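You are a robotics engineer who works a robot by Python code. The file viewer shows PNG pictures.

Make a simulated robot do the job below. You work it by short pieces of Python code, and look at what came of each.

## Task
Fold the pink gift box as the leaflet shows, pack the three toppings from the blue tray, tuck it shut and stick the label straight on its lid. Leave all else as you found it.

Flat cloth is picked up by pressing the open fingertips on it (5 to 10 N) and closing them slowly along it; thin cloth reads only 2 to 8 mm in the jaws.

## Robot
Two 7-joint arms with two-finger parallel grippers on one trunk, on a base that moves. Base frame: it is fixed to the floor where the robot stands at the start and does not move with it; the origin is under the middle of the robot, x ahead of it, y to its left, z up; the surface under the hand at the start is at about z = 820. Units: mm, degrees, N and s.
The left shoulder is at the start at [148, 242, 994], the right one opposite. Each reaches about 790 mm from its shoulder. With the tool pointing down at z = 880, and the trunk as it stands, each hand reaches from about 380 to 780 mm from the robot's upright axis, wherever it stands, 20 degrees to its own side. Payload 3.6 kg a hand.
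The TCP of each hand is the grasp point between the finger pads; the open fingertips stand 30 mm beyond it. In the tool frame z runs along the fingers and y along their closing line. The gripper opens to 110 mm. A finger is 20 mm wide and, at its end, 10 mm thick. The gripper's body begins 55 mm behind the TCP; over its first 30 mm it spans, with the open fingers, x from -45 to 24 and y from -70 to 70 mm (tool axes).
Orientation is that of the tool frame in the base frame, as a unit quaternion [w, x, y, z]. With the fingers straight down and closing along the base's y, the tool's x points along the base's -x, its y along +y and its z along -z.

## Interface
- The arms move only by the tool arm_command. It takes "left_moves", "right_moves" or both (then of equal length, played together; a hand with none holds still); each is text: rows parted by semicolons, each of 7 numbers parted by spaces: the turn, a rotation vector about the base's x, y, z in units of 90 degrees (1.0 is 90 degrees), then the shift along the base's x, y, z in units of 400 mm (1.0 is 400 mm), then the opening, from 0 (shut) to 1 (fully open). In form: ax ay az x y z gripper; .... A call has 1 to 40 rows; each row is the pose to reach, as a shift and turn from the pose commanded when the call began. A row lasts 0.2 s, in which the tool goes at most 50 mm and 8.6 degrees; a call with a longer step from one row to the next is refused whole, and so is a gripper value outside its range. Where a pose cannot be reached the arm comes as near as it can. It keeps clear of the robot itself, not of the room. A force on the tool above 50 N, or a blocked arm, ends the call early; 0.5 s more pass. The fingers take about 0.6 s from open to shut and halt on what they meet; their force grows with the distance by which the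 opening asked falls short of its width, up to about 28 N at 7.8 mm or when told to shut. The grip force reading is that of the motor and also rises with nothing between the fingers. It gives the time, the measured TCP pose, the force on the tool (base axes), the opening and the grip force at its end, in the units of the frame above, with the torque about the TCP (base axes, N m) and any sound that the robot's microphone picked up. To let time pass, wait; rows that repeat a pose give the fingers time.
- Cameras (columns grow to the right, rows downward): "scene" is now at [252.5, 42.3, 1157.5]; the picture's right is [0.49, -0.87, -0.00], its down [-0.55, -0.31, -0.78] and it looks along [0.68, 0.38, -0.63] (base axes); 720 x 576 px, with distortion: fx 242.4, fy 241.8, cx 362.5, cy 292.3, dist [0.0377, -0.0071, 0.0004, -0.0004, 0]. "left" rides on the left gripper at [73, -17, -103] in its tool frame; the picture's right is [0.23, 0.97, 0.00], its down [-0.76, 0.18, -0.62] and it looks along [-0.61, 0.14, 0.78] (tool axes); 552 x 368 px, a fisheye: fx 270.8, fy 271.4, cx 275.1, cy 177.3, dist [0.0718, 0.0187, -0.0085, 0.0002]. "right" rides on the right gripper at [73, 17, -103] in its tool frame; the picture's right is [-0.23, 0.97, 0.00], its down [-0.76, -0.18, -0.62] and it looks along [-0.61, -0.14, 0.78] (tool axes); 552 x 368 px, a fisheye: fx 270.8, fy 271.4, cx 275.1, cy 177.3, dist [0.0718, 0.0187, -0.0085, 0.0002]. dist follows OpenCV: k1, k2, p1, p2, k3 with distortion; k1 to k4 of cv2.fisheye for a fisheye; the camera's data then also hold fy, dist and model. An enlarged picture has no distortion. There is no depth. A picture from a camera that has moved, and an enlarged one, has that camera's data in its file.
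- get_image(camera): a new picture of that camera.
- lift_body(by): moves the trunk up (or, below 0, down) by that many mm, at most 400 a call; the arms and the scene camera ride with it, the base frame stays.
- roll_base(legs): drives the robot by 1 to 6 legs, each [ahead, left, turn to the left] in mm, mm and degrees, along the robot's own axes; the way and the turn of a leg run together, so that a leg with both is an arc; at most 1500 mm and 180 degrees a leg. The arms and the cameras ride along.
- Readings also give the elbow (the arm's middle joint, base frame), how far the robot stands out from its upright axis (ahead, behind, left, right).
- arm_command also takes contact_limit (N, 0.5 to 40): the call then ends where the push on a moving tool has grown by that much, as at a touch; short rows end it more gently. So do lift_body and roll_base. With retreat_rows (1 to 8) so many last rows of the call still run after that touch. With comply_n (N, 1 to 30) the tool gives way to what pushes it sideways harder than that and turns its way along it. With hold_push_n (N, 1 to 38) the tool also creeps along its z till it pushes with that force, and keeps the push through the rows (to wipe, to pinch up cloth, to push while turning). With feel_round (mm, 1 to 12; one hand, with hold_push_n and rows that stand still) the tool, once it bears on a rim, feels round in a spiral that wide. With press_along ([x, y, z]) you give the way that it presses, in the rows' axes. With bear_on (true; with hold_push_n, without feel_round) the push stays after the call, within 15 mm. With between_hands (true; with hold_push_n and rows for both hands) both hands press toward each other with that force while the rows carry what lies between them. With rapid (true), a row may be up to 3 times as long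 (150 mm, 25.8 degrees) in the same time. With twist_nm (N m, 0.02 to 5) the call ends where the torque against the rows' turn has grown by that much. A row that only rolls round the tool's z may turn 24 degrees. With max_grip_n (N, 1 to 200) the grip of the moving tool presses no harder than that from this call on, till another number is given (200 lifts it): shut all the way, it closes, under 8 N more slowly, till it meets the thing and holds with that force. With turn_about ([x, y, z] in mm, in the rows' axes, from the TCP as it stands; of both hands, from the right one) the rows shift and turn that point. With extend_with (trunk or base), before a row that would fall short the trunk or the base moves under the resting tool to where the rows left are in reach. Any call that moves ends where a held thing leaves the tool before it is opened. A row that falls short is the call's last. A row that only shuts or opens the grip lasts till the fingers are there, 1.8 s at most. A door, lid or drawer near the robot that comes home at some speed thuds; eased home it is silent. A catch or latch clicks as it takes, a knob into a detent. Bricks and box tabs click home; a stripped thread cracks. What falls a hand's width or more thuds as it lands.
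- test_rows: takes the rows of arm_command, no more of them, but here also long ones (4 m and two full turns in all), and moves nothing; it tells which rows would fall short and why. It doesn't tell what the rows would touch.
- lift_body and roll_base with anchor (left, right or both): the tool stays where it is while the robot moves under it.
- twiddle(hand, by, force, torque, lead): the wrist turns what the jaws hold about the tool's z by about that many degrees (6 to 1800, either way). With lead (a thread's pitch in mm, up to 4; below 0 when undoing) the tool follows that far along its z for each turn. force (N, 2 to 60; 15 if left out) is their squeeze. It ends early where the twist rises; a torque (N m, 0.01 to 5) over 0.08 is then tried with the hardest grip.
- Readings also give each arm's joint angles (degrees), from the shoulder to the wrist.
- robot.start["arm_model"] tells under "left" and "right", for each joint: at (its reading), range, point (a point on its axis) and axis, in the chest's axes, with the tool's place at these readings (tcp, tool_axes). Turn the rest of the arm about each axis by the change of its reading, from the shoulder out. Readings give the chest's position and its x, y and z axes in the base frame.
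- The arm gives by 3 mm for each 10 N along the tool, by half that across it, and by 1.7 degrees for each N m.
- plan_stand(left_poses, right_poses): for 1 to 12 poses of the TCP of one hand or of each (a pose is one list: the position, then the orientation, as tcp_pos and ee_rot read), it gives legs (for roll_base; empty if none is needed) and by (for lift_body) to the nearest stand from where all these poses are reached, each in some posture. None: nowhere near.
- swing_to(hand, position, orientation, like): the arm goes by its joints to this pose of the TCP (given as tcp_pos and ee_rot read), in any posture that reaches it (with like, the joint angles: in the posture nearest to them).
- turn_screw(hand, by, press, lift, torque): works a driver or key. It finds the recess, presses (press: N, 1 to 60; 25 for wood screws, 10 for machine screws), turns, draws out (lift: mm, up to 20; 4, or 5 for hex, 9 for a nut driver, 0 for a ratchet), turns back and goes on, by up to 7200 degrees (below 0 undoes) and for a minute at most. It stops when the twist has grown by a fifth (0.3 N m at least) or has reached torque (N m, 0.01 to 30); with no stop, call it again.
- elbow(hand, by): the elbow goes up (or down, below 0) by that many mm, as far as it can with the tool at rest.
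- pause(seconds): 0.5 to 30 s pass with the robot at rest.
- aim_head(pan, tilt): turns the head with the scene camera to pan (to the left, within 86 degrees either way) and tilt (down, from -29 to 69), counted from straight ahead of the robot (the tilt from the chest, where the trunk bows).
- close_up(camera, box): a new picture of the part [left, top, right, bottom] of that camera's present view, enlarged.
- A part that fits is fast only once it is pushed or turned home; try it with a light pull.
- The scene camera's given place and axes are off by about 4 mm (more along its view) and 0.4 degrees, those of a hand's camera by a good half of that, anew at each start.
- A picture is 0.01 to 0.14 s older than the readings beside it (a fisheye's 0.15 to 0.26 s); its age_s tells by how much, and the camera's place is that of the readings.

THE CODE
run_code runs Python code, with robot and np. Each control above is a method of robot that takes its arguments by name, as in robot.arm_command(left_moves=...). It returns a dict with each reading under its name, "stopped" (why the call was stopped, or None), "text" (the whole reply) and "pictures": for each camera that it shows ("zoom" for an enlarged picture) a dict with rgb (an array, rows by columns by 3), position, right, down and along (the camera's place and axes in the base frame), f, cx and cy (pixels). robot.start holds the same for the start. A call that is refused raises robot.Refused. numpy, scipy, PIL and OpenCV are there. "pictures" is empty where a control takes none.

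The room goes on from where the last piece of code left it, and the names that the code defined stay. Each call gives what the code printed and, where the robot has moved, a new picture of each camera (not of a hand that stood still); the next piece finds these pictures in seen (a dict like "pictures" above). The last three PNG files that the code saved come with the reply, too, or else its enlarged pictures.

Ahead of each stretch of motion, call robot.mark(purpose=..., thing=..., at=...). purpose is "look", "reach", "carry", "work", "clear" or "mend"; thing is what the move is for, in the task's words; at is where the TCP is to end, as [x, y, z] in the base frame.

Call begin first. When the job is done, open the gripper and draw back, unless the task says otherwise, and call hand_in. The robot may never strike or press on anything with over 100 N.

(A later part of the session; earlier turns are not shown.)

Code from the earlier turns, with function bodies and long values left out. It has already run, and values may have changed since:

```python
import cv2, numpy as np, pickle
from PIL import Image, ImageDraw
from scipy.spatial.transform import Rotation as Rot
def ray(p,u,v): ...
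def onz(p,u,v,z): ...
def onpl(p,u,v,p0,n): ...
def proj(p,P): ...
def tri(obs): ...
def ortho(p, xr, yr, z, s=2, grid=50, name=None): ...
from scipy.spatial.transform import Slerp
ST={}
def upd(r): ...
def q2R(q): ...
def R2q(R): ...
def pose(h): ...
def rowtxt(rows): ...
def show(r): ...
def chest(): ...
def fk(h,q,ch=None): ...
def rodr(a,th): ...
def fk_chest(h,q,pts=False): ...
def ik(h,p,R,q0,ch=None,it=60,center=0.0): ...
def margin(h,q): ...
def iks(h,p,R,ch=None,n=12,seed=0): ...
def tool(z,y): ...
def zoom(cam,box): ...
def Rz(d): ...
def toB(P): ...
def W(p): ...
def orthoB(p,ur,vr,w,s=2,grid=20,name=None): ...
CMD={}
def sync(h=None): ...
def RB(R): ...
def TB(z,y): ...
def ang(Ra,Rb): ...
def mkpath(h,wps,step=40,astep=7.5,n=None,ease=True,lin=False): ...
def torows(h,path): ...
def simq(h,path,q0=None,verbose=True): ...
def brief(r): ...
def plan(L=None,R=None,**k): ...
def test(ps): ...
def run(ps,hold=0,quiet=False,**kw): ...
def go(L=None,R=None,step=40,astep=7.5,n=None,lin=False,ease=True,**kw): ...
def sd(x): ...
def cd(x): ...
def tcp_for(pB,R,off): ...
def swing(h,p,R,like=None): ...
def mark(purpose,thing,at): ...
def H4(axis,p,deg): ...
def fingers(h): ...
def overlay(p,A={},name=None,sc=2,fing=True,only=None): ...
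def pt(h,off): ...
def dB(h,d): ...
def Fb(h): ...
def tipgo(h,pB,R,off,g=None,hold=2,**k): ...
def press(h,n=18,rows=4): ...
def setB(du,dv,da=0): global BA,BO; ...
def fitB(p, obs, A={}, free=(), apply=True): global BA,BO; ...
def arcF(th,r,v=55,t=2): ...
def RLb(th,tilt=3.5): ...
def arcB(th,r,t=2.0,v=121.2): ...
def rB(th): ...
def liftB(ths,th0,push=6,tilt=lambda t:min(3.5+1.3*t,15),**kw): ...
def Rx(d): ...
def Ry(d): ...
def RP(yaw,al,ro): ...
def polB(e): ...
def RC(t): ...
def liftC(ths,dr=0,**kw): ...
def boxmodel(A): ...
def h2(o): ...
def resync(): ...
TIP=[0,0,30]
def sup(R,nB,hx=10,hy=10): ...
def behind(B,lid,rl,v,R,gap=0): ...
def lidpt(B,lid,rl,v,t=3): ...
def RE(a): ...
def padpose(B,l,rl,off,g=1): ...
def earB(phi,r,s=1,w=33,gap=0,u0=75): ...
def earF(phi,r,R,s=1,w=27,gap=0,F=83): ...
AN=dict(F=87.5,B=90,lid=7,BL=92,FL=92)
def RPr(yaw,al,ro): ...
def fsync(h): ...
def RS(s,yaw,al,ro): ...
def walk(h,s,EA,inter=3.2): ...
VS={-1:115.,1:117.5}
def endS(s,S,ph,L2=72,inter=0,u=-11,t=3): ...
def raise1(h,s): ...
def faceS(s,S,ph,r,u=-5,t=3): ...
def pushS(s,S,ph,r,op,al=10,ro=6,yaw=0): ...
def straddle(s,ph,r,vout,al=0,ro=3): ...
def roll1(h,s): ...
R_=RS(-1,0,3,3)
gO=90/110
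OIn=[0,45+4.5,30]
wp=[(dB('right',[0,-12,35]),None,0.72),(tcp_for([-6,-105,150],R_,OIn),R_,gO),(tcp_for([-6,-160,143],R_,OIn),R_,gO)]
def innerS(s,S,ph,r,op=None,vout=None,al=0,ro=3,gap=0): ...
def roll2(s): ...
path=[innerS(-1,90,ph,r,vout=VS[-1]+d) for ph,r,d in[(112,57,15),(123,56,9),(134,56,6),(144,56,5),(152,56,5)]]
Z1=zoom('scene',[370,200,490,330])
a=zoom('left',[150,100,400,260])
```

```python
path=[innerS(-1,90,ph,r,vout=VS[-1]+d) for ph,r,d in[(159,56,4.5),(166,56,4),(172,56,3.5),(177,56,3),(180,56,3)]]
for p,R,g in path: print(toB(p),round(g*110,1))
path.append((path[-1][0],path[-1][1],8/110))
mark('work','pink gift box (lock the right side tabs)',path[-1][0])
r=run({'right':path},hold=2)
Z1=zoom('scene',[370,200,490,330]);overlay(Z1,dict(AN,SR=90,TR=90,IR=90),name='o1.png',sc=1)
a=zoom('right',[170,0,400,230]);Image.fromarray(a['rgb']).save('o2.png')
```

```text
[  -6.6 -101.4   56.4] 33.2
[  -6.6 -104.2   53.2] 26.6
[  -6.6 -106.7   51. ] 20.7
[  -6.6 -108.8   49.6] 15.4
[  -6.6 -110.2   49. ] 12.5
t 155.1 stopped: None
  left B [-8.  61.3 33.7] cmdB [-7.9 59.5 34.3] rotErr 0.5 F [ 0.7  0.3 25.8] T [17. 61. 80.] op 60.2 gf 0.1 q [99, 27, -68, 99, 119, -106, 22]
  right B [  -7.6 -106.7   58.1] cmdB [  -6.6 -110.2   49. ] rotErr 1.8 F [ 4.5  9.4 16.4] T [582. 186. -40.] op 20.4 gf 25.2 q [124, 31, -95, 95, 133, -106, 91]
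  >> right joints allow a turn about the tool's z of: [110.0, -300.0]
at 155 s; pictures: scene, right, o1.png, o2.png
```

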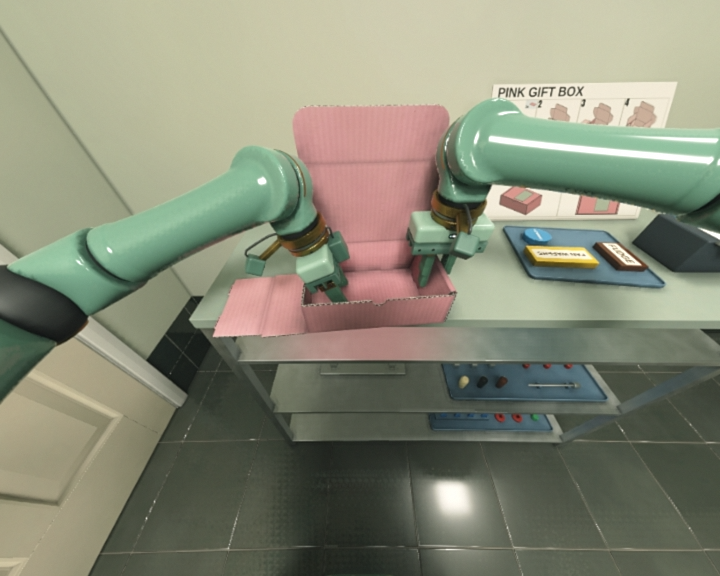

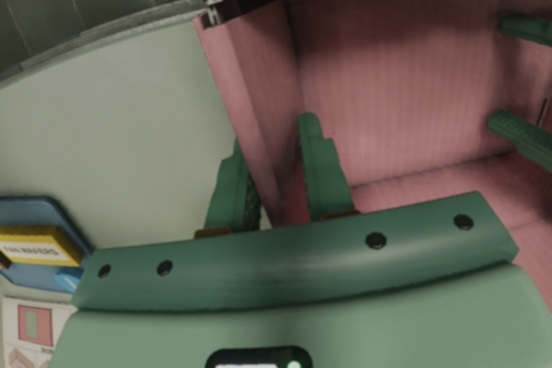

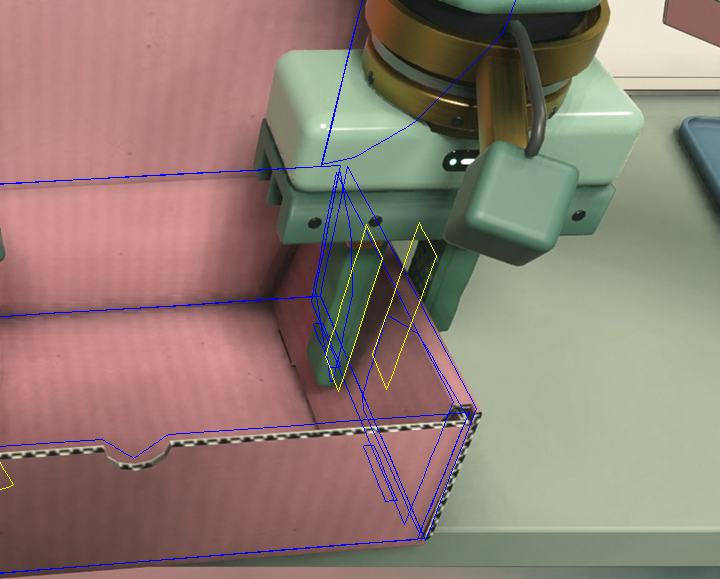

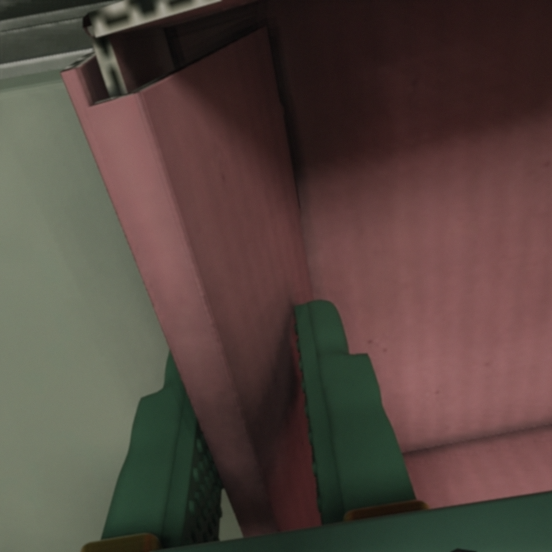

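```python
R5=RS(-1,0,4,3)
path=[(W([-7,-109.5,54]),RS(-1,0,1,3),8/110),(W([-7,-110,59]),RS(-1,0,2.5,3),8/110),(W([-7,-111,60]),R5,8/110)]
r=run({'right':path},hold=2)
Z1=zoom('scene',[370,200,490,330]);overlay(Z1,dict(AN,SR=90,TR=90,IR=90),name='o1.png',sc=1)
a=zoom('right',[170,0,400,230]);Image.fromarray(a['rgb']).save('o2.png')
```

```text
t 156.2 stopped: None
  left B [-8.  59.9 34.1] cmdB [-7.9 59.5 34.3] rotErr 0.4 F [-1.5  3.  25.2] T [ 7. 60. 30.] op 60.2 gf 0.0 q [99, 27, -68, 100, 119, -106, 23]
  right B [  -7.  -110.3   59. ] cmdB [  -7. -111.   60.] rotErr 0.7 F [ 0.7  2.3 -6.1] T [169.  28.  20.] op 15.1 gf 20.4 q [123, 33, -94, 95, 133, -104, 90]
  >> right joints allow a turn about the tool's z of: [120.0, -300.0]
at 156 s; pictures: scene, right, o1.png, o2.png
```

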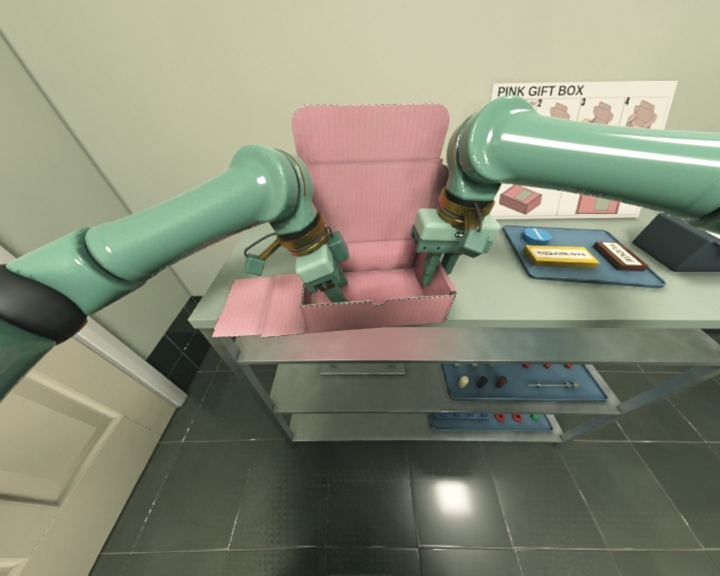

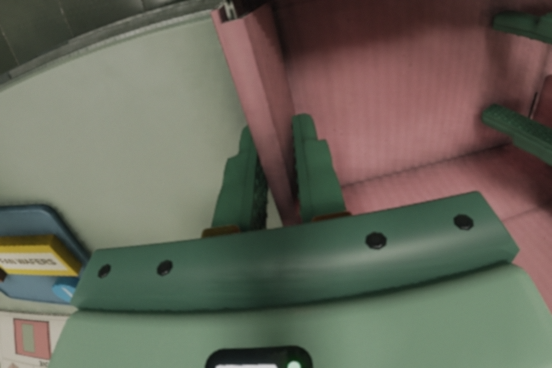

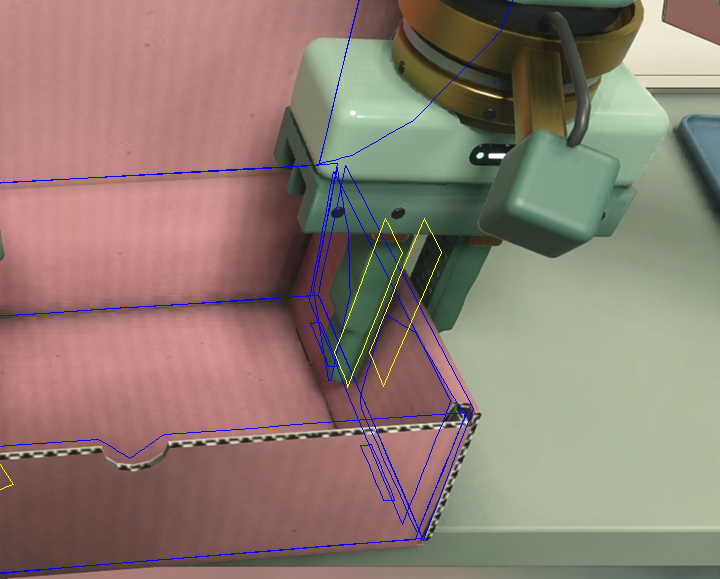

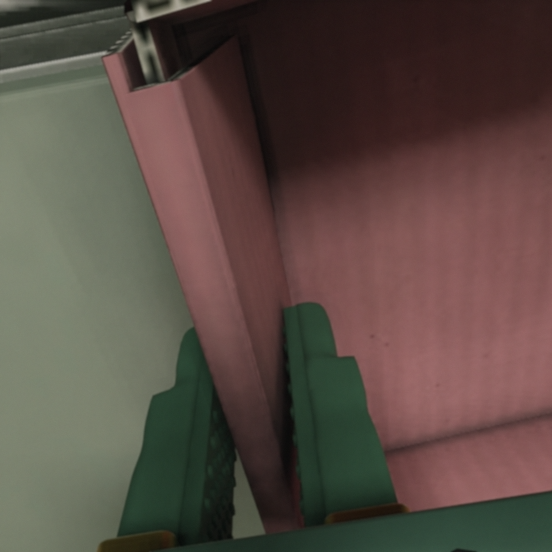

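```python
path=[(W([-7,-112,59.5]),RS(-1,0,6,3),0),(W([-7,-113.5,59.5]),RS(-1,0,8,3),0)]
r=run({'right':path},hold=2)
Z1=zoom('scene',[370,200,490,330]);overlay(Z1,dict(AN,SR=90,TR=90,IR=90),name='o1.png',sc=1)
a=zoom('right',[170,0,400,230]);Image.fromarray(a['rgb']).save('o2.png')
```

```text
t 157.1 stopped: None
  left B [-7.9 59.9 34.1] cmdB [-7.9 59.5 34.3] rotErr 0.3 F [-0.7  0.8 26.4] T [-1. 20. 70.] op 60.2 gf 0.1 q [99, 27, -68, 100, 119, -106, 22]
  right B [  -6.6 -113.3   60.4] cmdB [  -7.  -113.5   59.5] rotErr 1.2 F [-0.3  3.5 -2.8] T [-809.  635.    0.] op 13.2 gf 28.3 q [122, 34, -93, 96, 133, -103, 88]
  >> right joints allow a turn about the tool's z of: [120.0, -300.0]
at 157 s; pictures: scene, o1.png, o2.png
```

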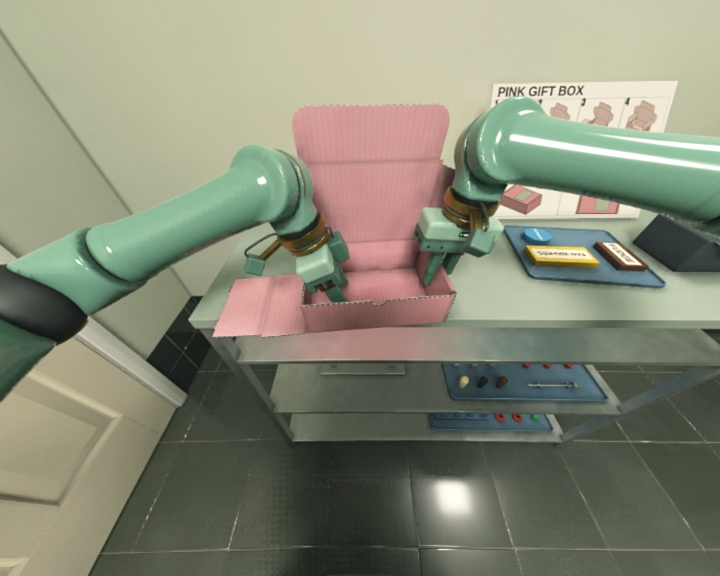

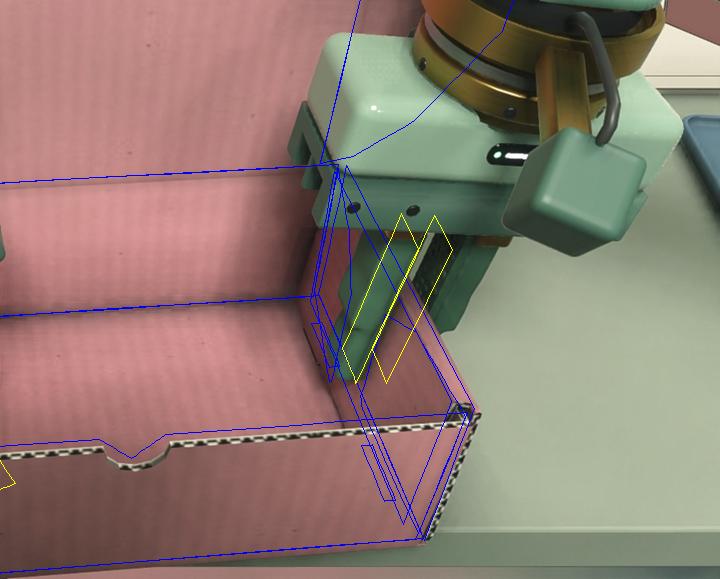

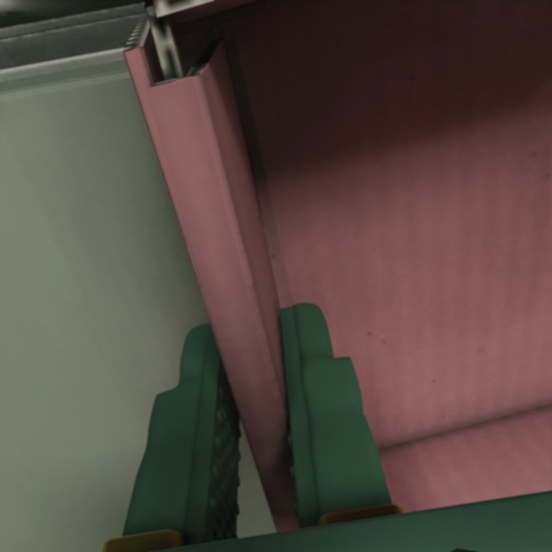

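```python
print(r['text']);print([k for k in ST if k not in robot.start])
a=zoom('scene',[405,255,455,305]);Image.fromarray(a['rgb']).save('o1.png')
a=zoom('right',[240,0,330,130]);im=a['rgb'].astype(float);Image.fromarray(np.clip(255*(im/255)**0.6*1.2,0,255).astype(np.uint8)).save('o2.png')
```

```text
time_s: 157.1
left_tcp_pos: [540.4, 392.4, 854.1]
left_ee_rot: [0.128, 0.691, 0.7, -0.126]
left_force: [-0.7, 0.8, 26.4]
left_mean force: [-1.1, 1.5, 25.41]
left_still pressing with: 26
left_ft_torque: [0.0, 0.02, 0.07]
left_opening: 60.2
left_gripper_force: 0.1
left_joint angles: [98.8, 26.6, -68.5, 99.5, 119.3, -105.7, 22.5]
left_elbow: [457.7, 720.6, 948.7]
right_tcp_pos: [534.0, 219.3, 880.4]
right_ee_rot: [0.026, 0.024, 0.998, 0.059]
right_force: [-0.1, 3.5, -2.8]
right_mean force: [-0.8, 2.42, -3.44]
right_ft_torque: [-0.78, 0.67, 0.0]
right_opening: 13.2
right_gripper_force: 28.3
right_joint angles: [121.7, 34.1, -92.8, 95.8, 133.1, -102.9, 88.2]
right_elbow: [331.7, -15.1, 1049.0]
right joints allow a turn about the tool's z of: [120.0, -300.0]
trunk travel left (down, up): [-120.0, 643.0]
robot x, y, heading: [-26.6, 431.7, -8.1]
stands out: [631.0, 325.0, 428.0, 457.0]
chest position: [100.2, 414.6, 1005.0]
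chest axes: [[0.9263, -0.1346, -0.3518], [0.1437, 0.9896, -0.0002], [0.3482, -0.0503, 0.9361]]
head pan, tilt: [-0.1, 45.0]
["right joints allow a turn about the tool's z of", "left joints allow a turn about the tool's z of", 'left_mean force', 'right_mean force', 'right_still pressing with', 'stopped in row 6 (left hand)', 'stopped in row 8 (left hand)', 'stopped in row 7 (left hand)', 'stopped in row 4 (left hand)', 'left_still pressing with', 'stopped in row 6 (right hand)', 'stopped in row 8 (right hand)']
at 157 s; pictures: o1.png, o2.png
```

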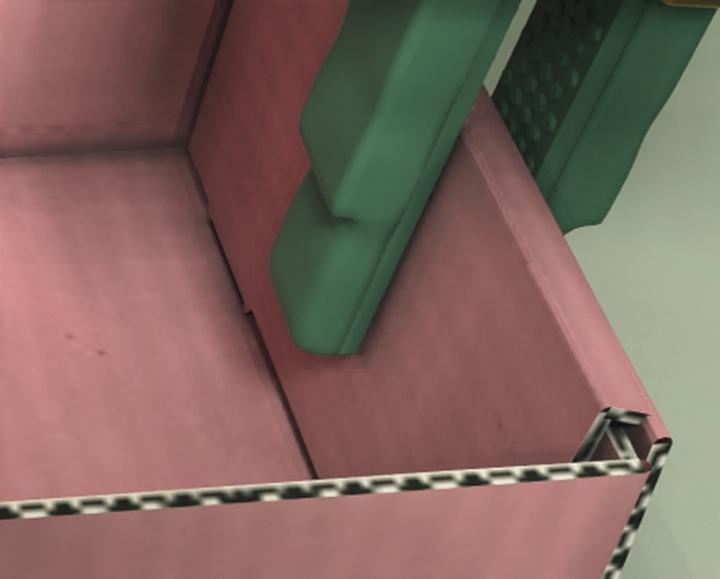

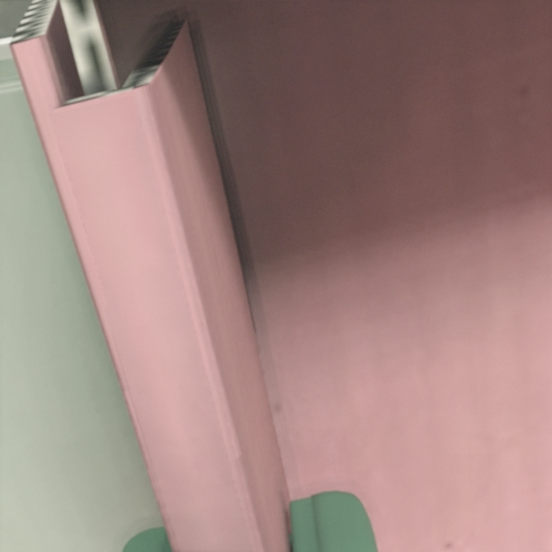

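```python
path=[(W([-7,-111.5,60]),RS(-1,0,4,3),0),(W([-7,-110,60]),RS(-1,0,1,3),0),(W([-7,-109,60]),RS(-1,0,-1.5,3),0)]
r=run({'right':path},hold=2)
a=zoom('scene',[405,255,455,305]);Image.fromarray(a['rgb']).save('o1.png')
a=zoom('right',[220,0,330,130]);im=a['rgb'].astype(float);Image.fromarray(np.clip(255*(im/255)**0.6*1.2,0,255).astype(np.uint8)).save('o2.png')
```

```text
t 158.2 stopped: None
  left B [-7.9 59.8 34.1] cmdB [-7.9 59.5 34.3] rotErr 0.4 F [-0.3  3.3 26.3] T [ 83. 164. -10.] op 60.2 gf 0.0 q [99, 27, -69, 100, 119, -106, 23]
  right B [  -6.6 -109.7   61.4] cmdB [  -7. -109.   60.] rotErr 0.7 F [ 0.9 -5.5 -3.1] T [ 380. -443.   10.] op 8.5 gf 27.7 q [125, 30, -97, 94, 134, -108, 93]
  >> right joints allow a turn about the tool's z of: [110.0, -300.0]
at 158 s; pictures: scene, right, o1.png, o2.png
```

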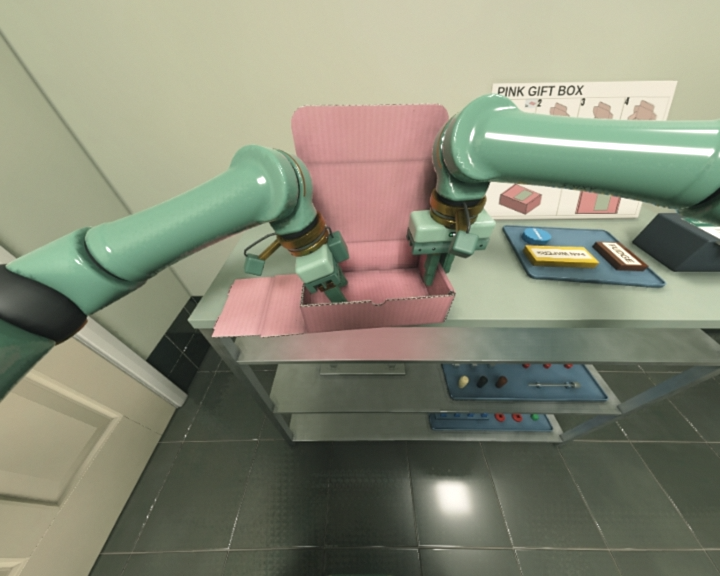

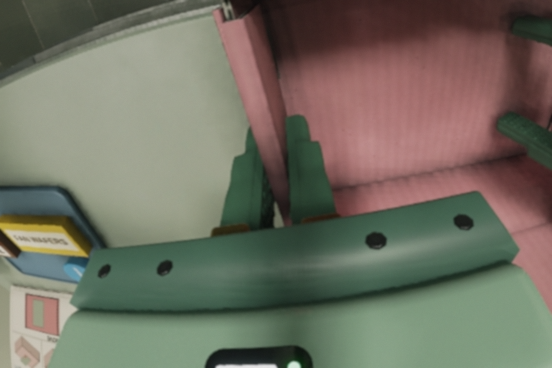

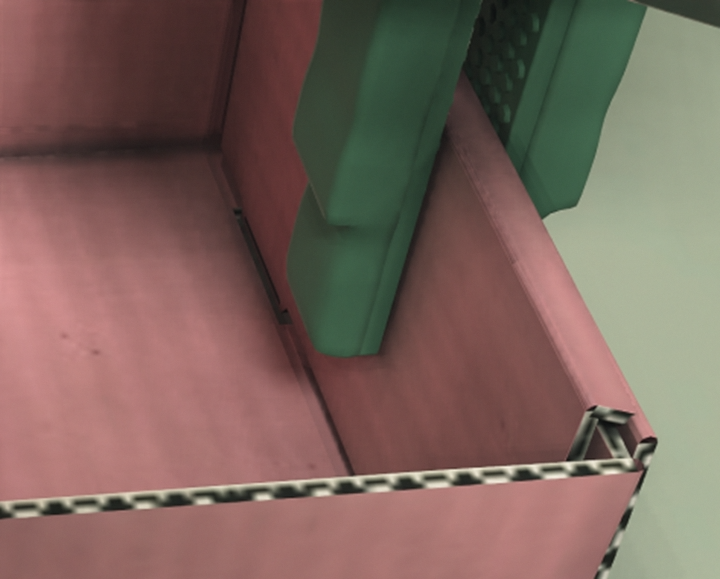

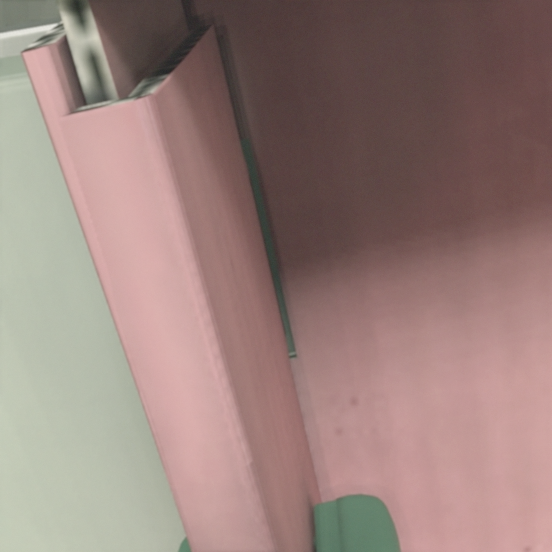

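```python
path=[(W([-7,-110.3,57]),RS(-1,0,-1,3),6/110),(W([-7,-110.3,54]),RS(-1,0,-1,3),6/110)]
r=run({'right':path},hold=2)
a=zoom('scene',[405,255,455,305]);Image.fromarray(a['rgb']).save('o1.png')
a=zoom('right',[220,0,330,130]);im=a['rgb'].astype(float);Image.fromarray(np.clip(255*(im/255)**0.6*1.2,0,255).astype(np.uint8)).save('o2.png')
```

```text
t 159.1 stopped: None
  left B [-7.9 59.8 34.1] cmdB [-7.9 59.5 34.3] rotErr 0.4 F [ 0.4  1.7 25.5] T [47. 72. 20.] op 60.2 gf 0.1 q [99, 27, -68, 99, 119, -106, 22]
  right B [  -6.6 -109.7   61.2] cmdB [  -7.  -110.3   54. ] rotErr 0.5 F [-1.5 -3.9  7.7] T [ 45. 112.  50.] op 9.1 gf 10.3 q [125, 30, -97, 94, 134, -107, 92]
  >> right joints allow a turn about the tool's z of: [110.0, -300.0]
at 159 s; pictures: scene, o1.png, o2.png
```

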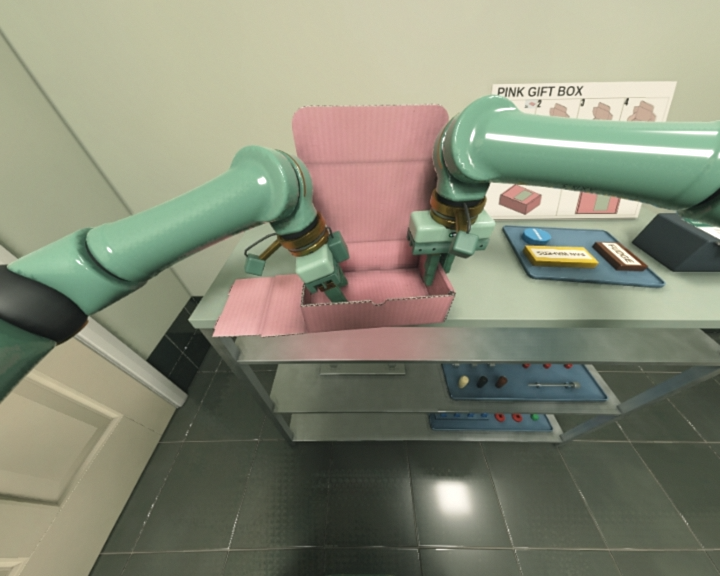

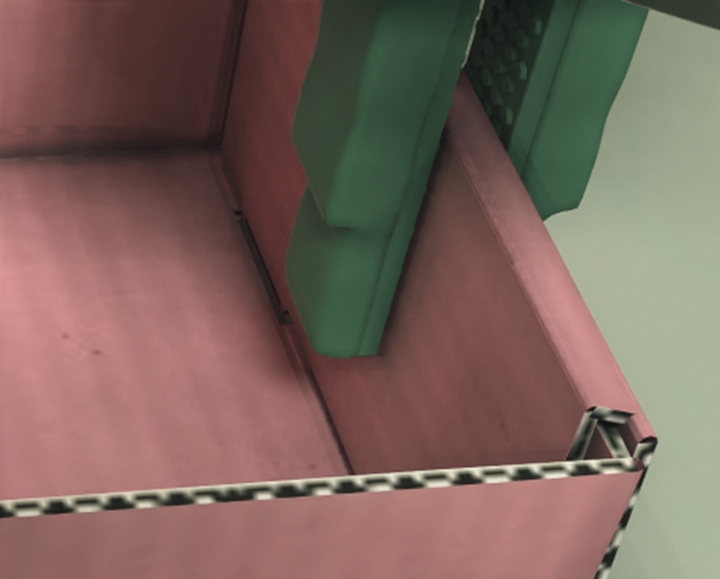

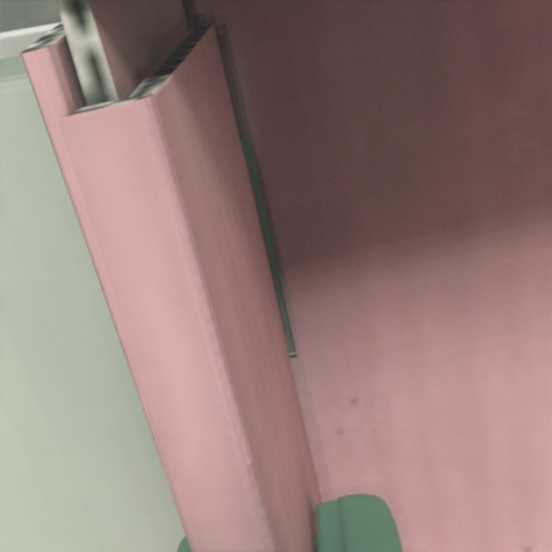

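```python
path=[(W([-7,-110,60]),RS(-1,0,-1,3),8/110),(W([-7,-108.5,60.5]),RS(-1,0,-1,3),13/110),(W([-7,-107,60.5]),RS(-1,0,-1,3),18/110)]
mark('work','pink gift box (try the right side tabs)',path[-1][0])
r=run({'right':path},hold=2)
a=zoom('scene',[405,255,455,305]);Image.fromarray(a['rgb']).save('o1.png')
a=zoom('right',[220,0,330,130]);im=a['rgb'].astype(float);Image.fromarray(np.clip(255*(im/255)**0.6*1.2,0,255).astype(np.uint8)).save('o2.png')
```

```text
t 160.3 stopped: None
  left B [-7.9 59.9 34.1] cmdB [-7.9 59.5 34.3] rotErr 0.4 F [-0.8  2.  25.8] T [59. 33. 20.] op 60.2 gf 0.1 q [99, 27, -68, 100, 119, -106, 22]
  right B [  -7.5 -107.8   62.1] cmdB [  -7.  -107.    60.5] rotErr 0.5 F [ 0.4 -0.1  0.5] T [40.  2. 10.] op 18.3 gf 0.3 q [125, 30, -97, 95, 134, -107, 93]
  >> right joints allow a turn about the tool's z of: [110.0, -300.0]
at 160 s; pictures: scene, right, o1.png, o2.png
```

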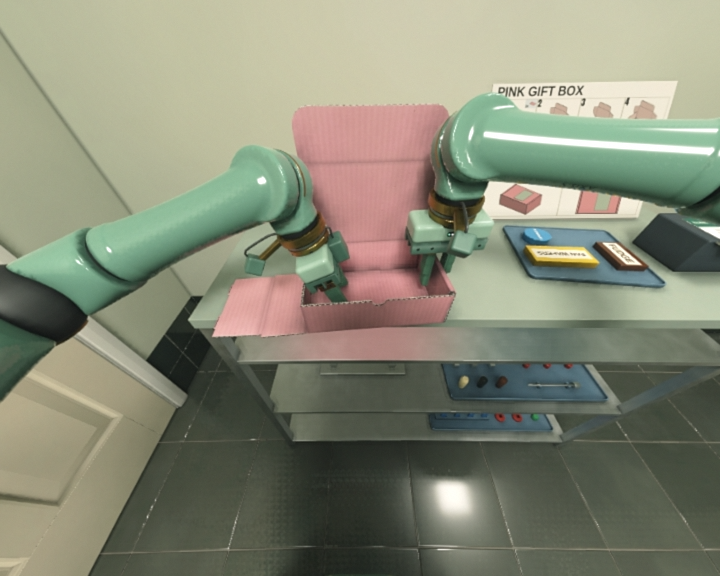

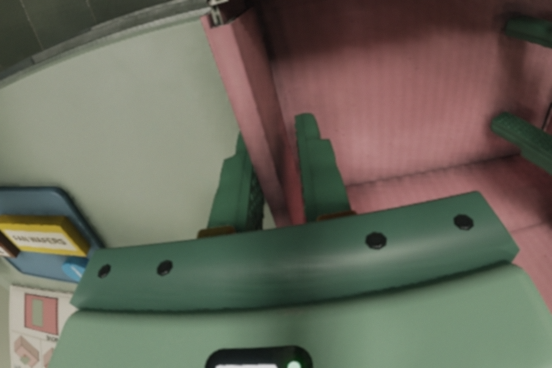

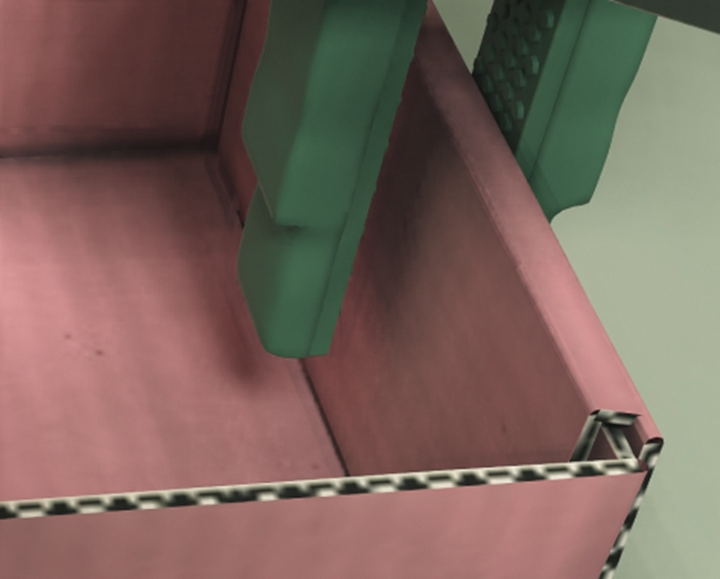

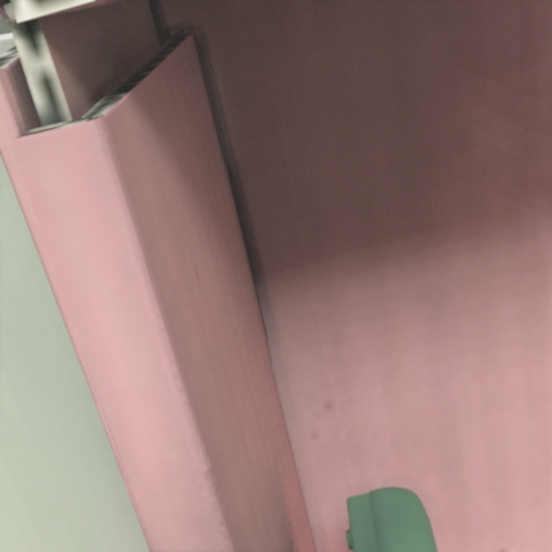

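```python
Rv=RS(-1,0,0,0)
mark('work','pink gift box (press the right side tabs home)',W([-5,-109,106]))
go(R=[(W([-7,-109,75]),Rv,24/110),(W([-6,-109.5,112]),Rv,24/110),(W([-5,-109.5,116]),Rv,10/110),(W([-5,-109.5,114]),Rv,0)],step=25,hold=1,quiet=True)
print(toB(pose('right')[0]),Fb('right'))
a=zoom('scene',[405,255,455,305]);Image.fromarray(a['rgb']).save('o1.png')
r=go(R=[(W([-5,-109.5,90]),None,None)],step=3,ease=False,contact_limit=25)
print(r['text'])
a=zoom('scene',[405,255,455,305]);Image.fromarray(a['rgb']).save('o2.png')
```

```text
[  -5.7 -108.8  115.1] [-0.   0.6  0.2]
t 163.8 stopped: stopped in row 8 (right hand): the force on the tool changed by as much as was asked; the commanded pose now lies on the row's line, as far along as the tool got
  left B [-7.9 59.9 34.1] cmdB [-7.9 59.5 34.3] rotErr 0.4 F [ 0.1  1.2 25.3] T [-14.  79.  20.] op 60.2 gf 0.1 q [99, 27, -68, 100, 119, -106, 22]
  right B [  -4.9 -109.2  101.8] cmdB [  -4.9 -109.2  101.8] rotErr 0.0 F [0.1 2.  3.3] T [ 29.  21. -40.] op 0.0 gf 21.4 q [130, 28, -97, 89, 144, -112, 92]
  >> right joints allow a turn about the tool's z of: [110.0, -300.0]
  >> heard: click, click
  >> stopped in row 8 (right hand): the force on the tool changed by as much as was asked; the commanded pose now lies on the row's line, as far along as the tool got
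time_s: 163.8
left_tcp_pos: [540.4, 392.4, 854.1]
left_ee_rot: [0.128, 0.691, 0.7, -0.125]
left_force: [0.2, 1.2, 25.3]
left_still pressing with: 26
left_ft_torque: [-0.01, 0.08, 0.02]
left_opening: 60.2
left_gripper_force: 0.1
left_joint angles: [98.8, 26.6, -68.5, 99.5, 119.3, -105.7, 22.5]
left_elbow: [458.6, 722.4, 945.7]
right_tcp_pos: [535.9, 223.3, 921.8]
right_ee_rot: [0.002, 0.023, 1.0, 0.006]
right_force: [0.2, 2.0, 3.3]
right_ft_torque: [0.03, 0.02, -0.04]
right_opening: 0.0
right_gripper_force: 21.4
right_joint angles: [130.0, 28.1, -96.8, 89.1, 144.0, -112.5, 91.5]
right_elbow: [337.2, 8.2, 1091.5]
right joints allow a turn about the tool's z of: [110.0, -300.0]
trunk travel left (down, up): [-119.0, 644.0]
robot x, y, heading: [-26.6, 431.7, -8.1]
stands out: [639.0, 325.0, 428.0, 431.0]
chest position: [100.2, 413.5, 1006.1]
chest axes: [[0.9263, -0.1346, -0.3518], [0.1437, 0.9896, -0.0002], [0.3482, -0.0504, 0.9361]]
head pan, tilt: [-0.1, 45.0]
heard: click, click
stopped in row 8 (right hand): the force on the tool changed by as much as was asked; the commanded pose now lies on the row's line, as far along as the tool got
at 164 s; pictures: scene, right, o1.png, o2.png
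```

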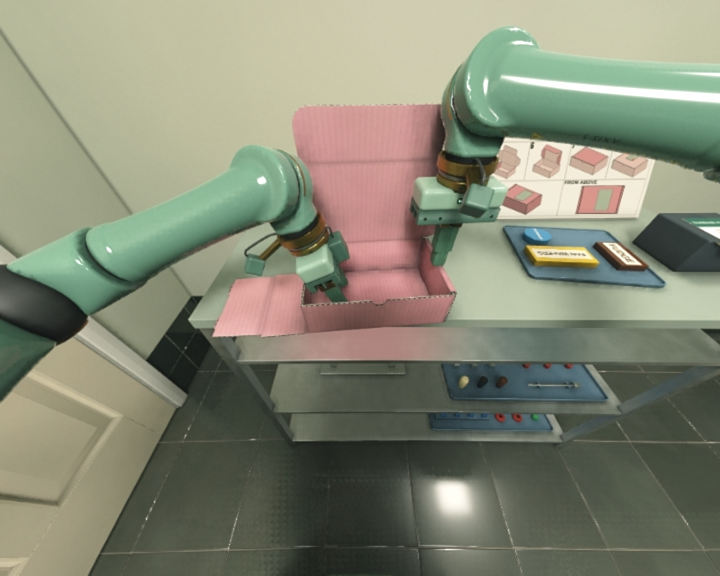

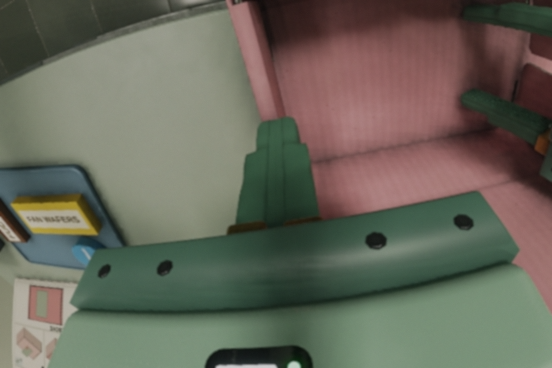

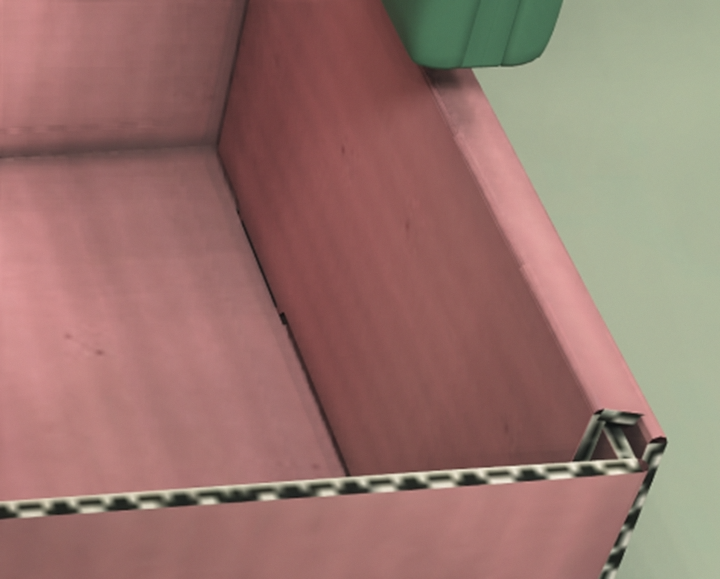

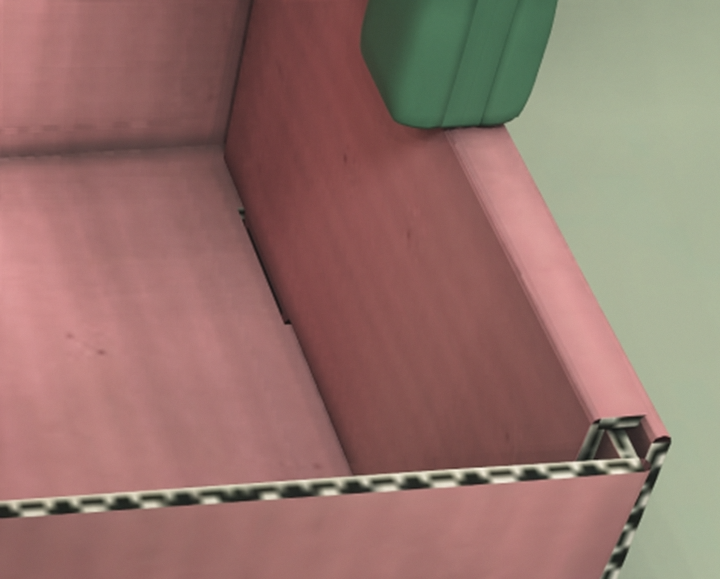

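```python
AN.update(SR=90,TR=90,IR=90,BR=90,FR=90)
CMD['left']=(CMD['left'][0]-[0,0,11],CMD['left'][1],CMD['left'][2])
RLe=RS(1,0,20,0);OCl=[0,55,18]
pl=tcp_for([-61,282,35],RLe,OCl)
Rm=Slerp([0,1],Rot.from_matrix([CMD['left'][1],RLe]))
pr=W([-28,-57,38])
ps=plan(L=[(tcp_for([-10,55,60],CMD['left'][1],TIP),None,None),(tcp_for([-20,95,108],Rm(0.15).as_matrix(),TIP),Rm(0.15).as_matrix(),0.6),(tcp_for([-45,190,100],Rm(0.65).as_matrix(),TIP),Rm(0.65).as_matrix(),0.9),(pl,RLe,1)],
        R=[(dB('right',[0,3,10]),None,0),(W([-18,-70,112]),Rv,0.2),(W([-28,-57,80]),Rv,0.36),(pr,Rv,0.36)],step=32)
test(ps)
mark('reach','pink gift box (left side flap; hold the base down)',pl);run(ps)
fsync('left');press('right',26)
Z1=zoom('scene',[170,190,490,400]);overlay(Z1,AN,name='o1.png',sc=2)
a=robot.get_image(camera='left')['pictures']['left'];overlay(a,AN,name='o2.png')
```

```text
left sim: err 0.0 minmargin 20 jump 6 [115.  62. -82. 120. 137. -98.  94.] elbow [-211.  544.  198.]
right sim: err 0.0 minmargin 19 jump 2 [ 120.   24.  -93.   95.  133. -109.  101.] elbow [-172. -308.  225.]
15 rows: every row is in reach
t 167.9 stopped: None
  left B [-60.6 235.6  70.4] cmdB [-61.  236.5  70.7] rotErr 1.0 F [-0.6 -0.7  0.4] T [-40.  -2. -40.] op 109.8 gf 0.1 q [118, 62, -85, 119, 138, -97, 93]
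  right B [-27.7 -57.8  39. ] cmdB [-28. -57.  38.] rotErr 0.6 F [-0.1  0.2 -0.3] T [40. -8.  0.] op 40.1 gf 0.2 q [125, 23, -99, 96, 135, -104, 97]
  >> left joints allow a turn about the tool's z of: [310.0, -110.0]
  >> right joints allow a turn about the tool's z of: [110.0, -310.0]
press right [-27.8 -57.5  31.7] [ 1.1 -2.1 24.4] None
at 169 s; pictures: scene, right, left, o1.png, o2.png
```

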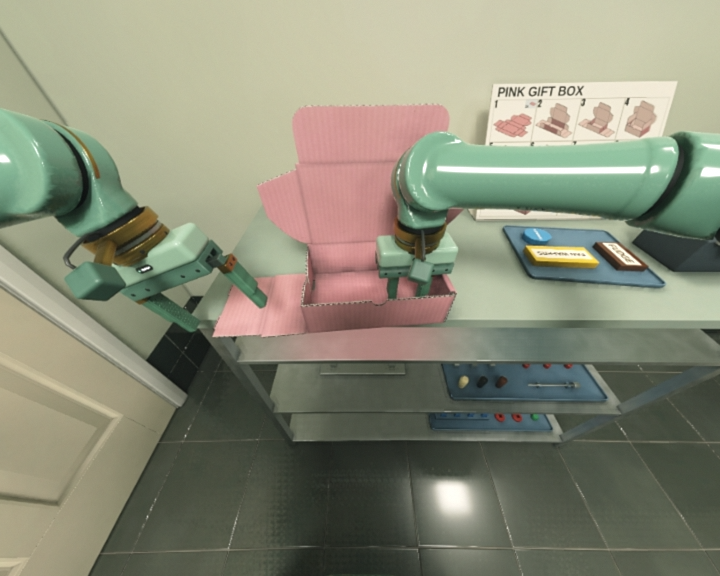

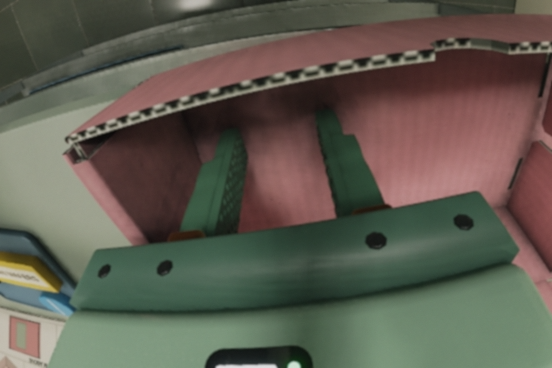

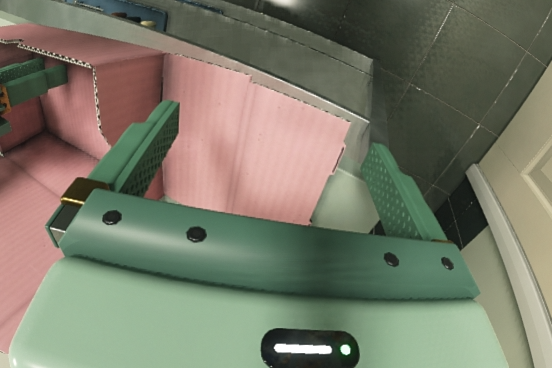

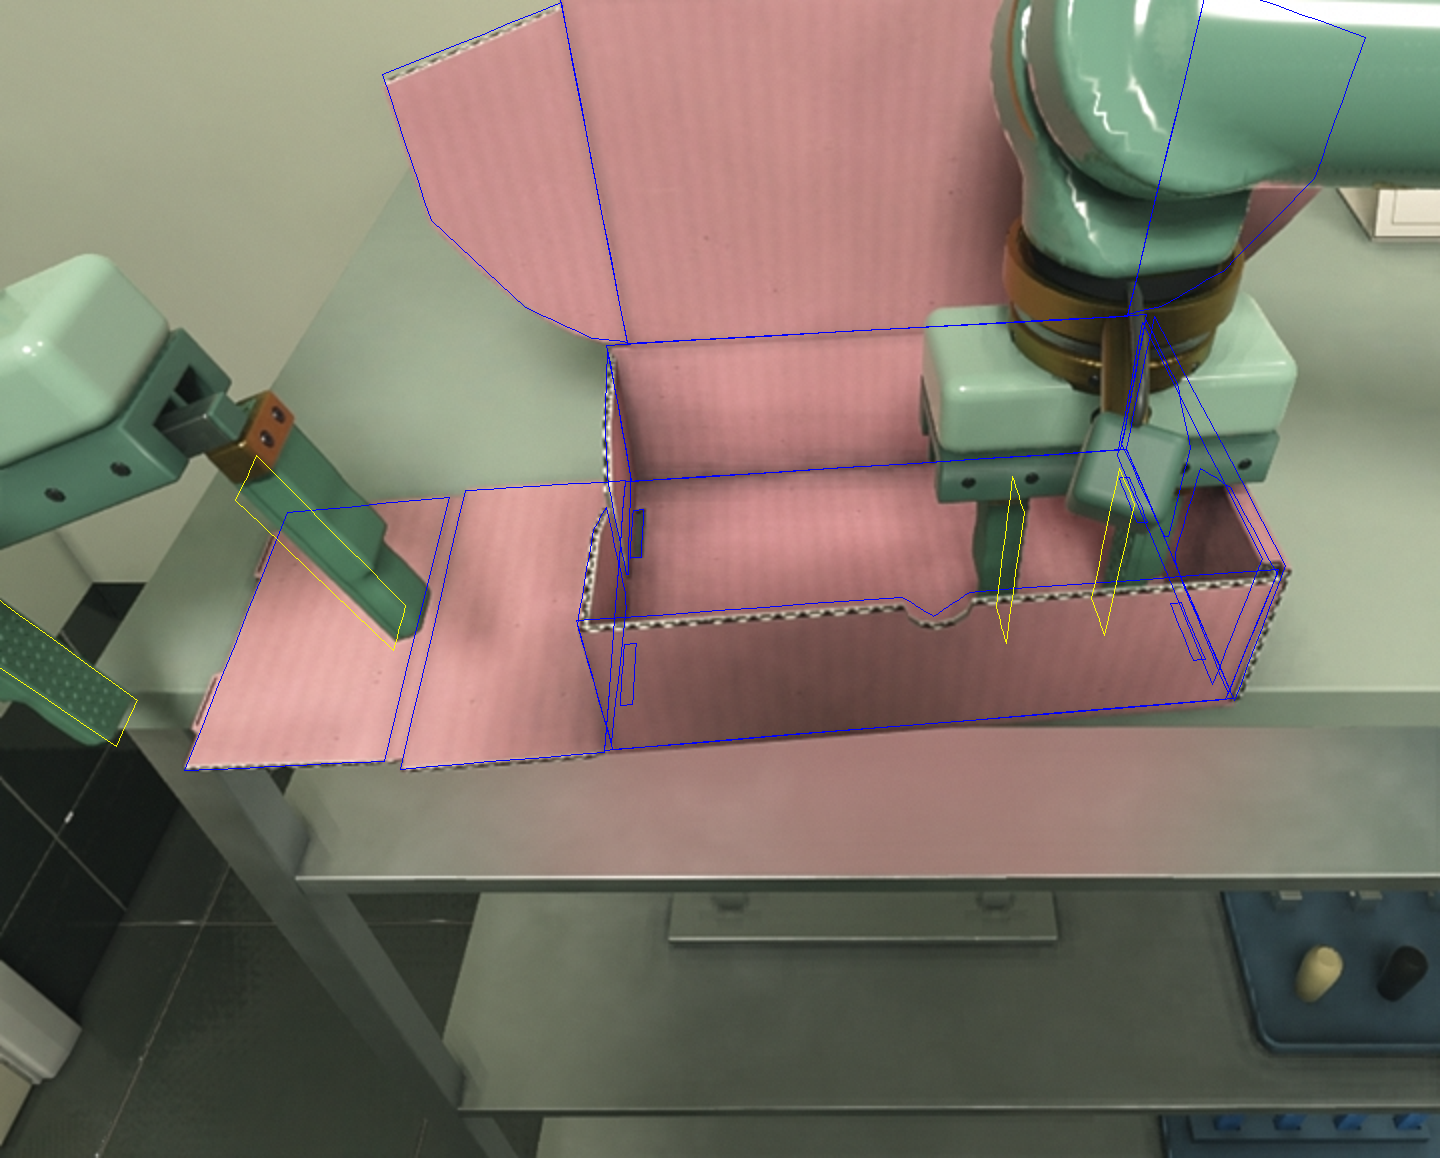

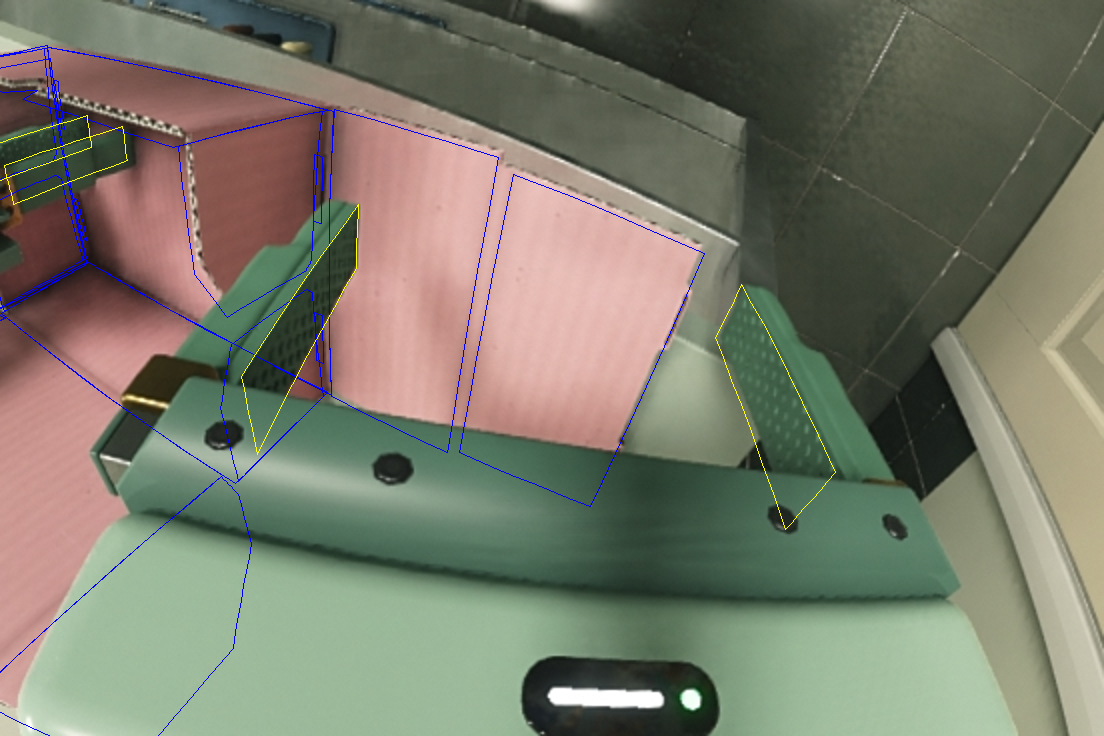

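```python
import inspect
P={c:robot.get_image(camera=c)['pictures'][c] for c in ('scene','left','right')}
overlay(P['scene'],AN,'a.png',2);overlay(P['left'],AN,'b.png',2);overlay(P['right'],AN,'c.png',2)
for h in('left','right'): print(h,toB(pose(h)[0]),toB(CMD[h][0]),CMD[h][2],Fb(h))
```

```text
left [-62.2 237.2  71.4] [-60.6 235.6  70.4] 1.0 [ 0.  -0.1 -0.2]
right [-27.8 -57.5  31.7] [-27.8 -57.5  31.7] 0.36 [ 1.1 -2.1 24.4]
at 169 s; pictures: a.png, b.png, c.png
```

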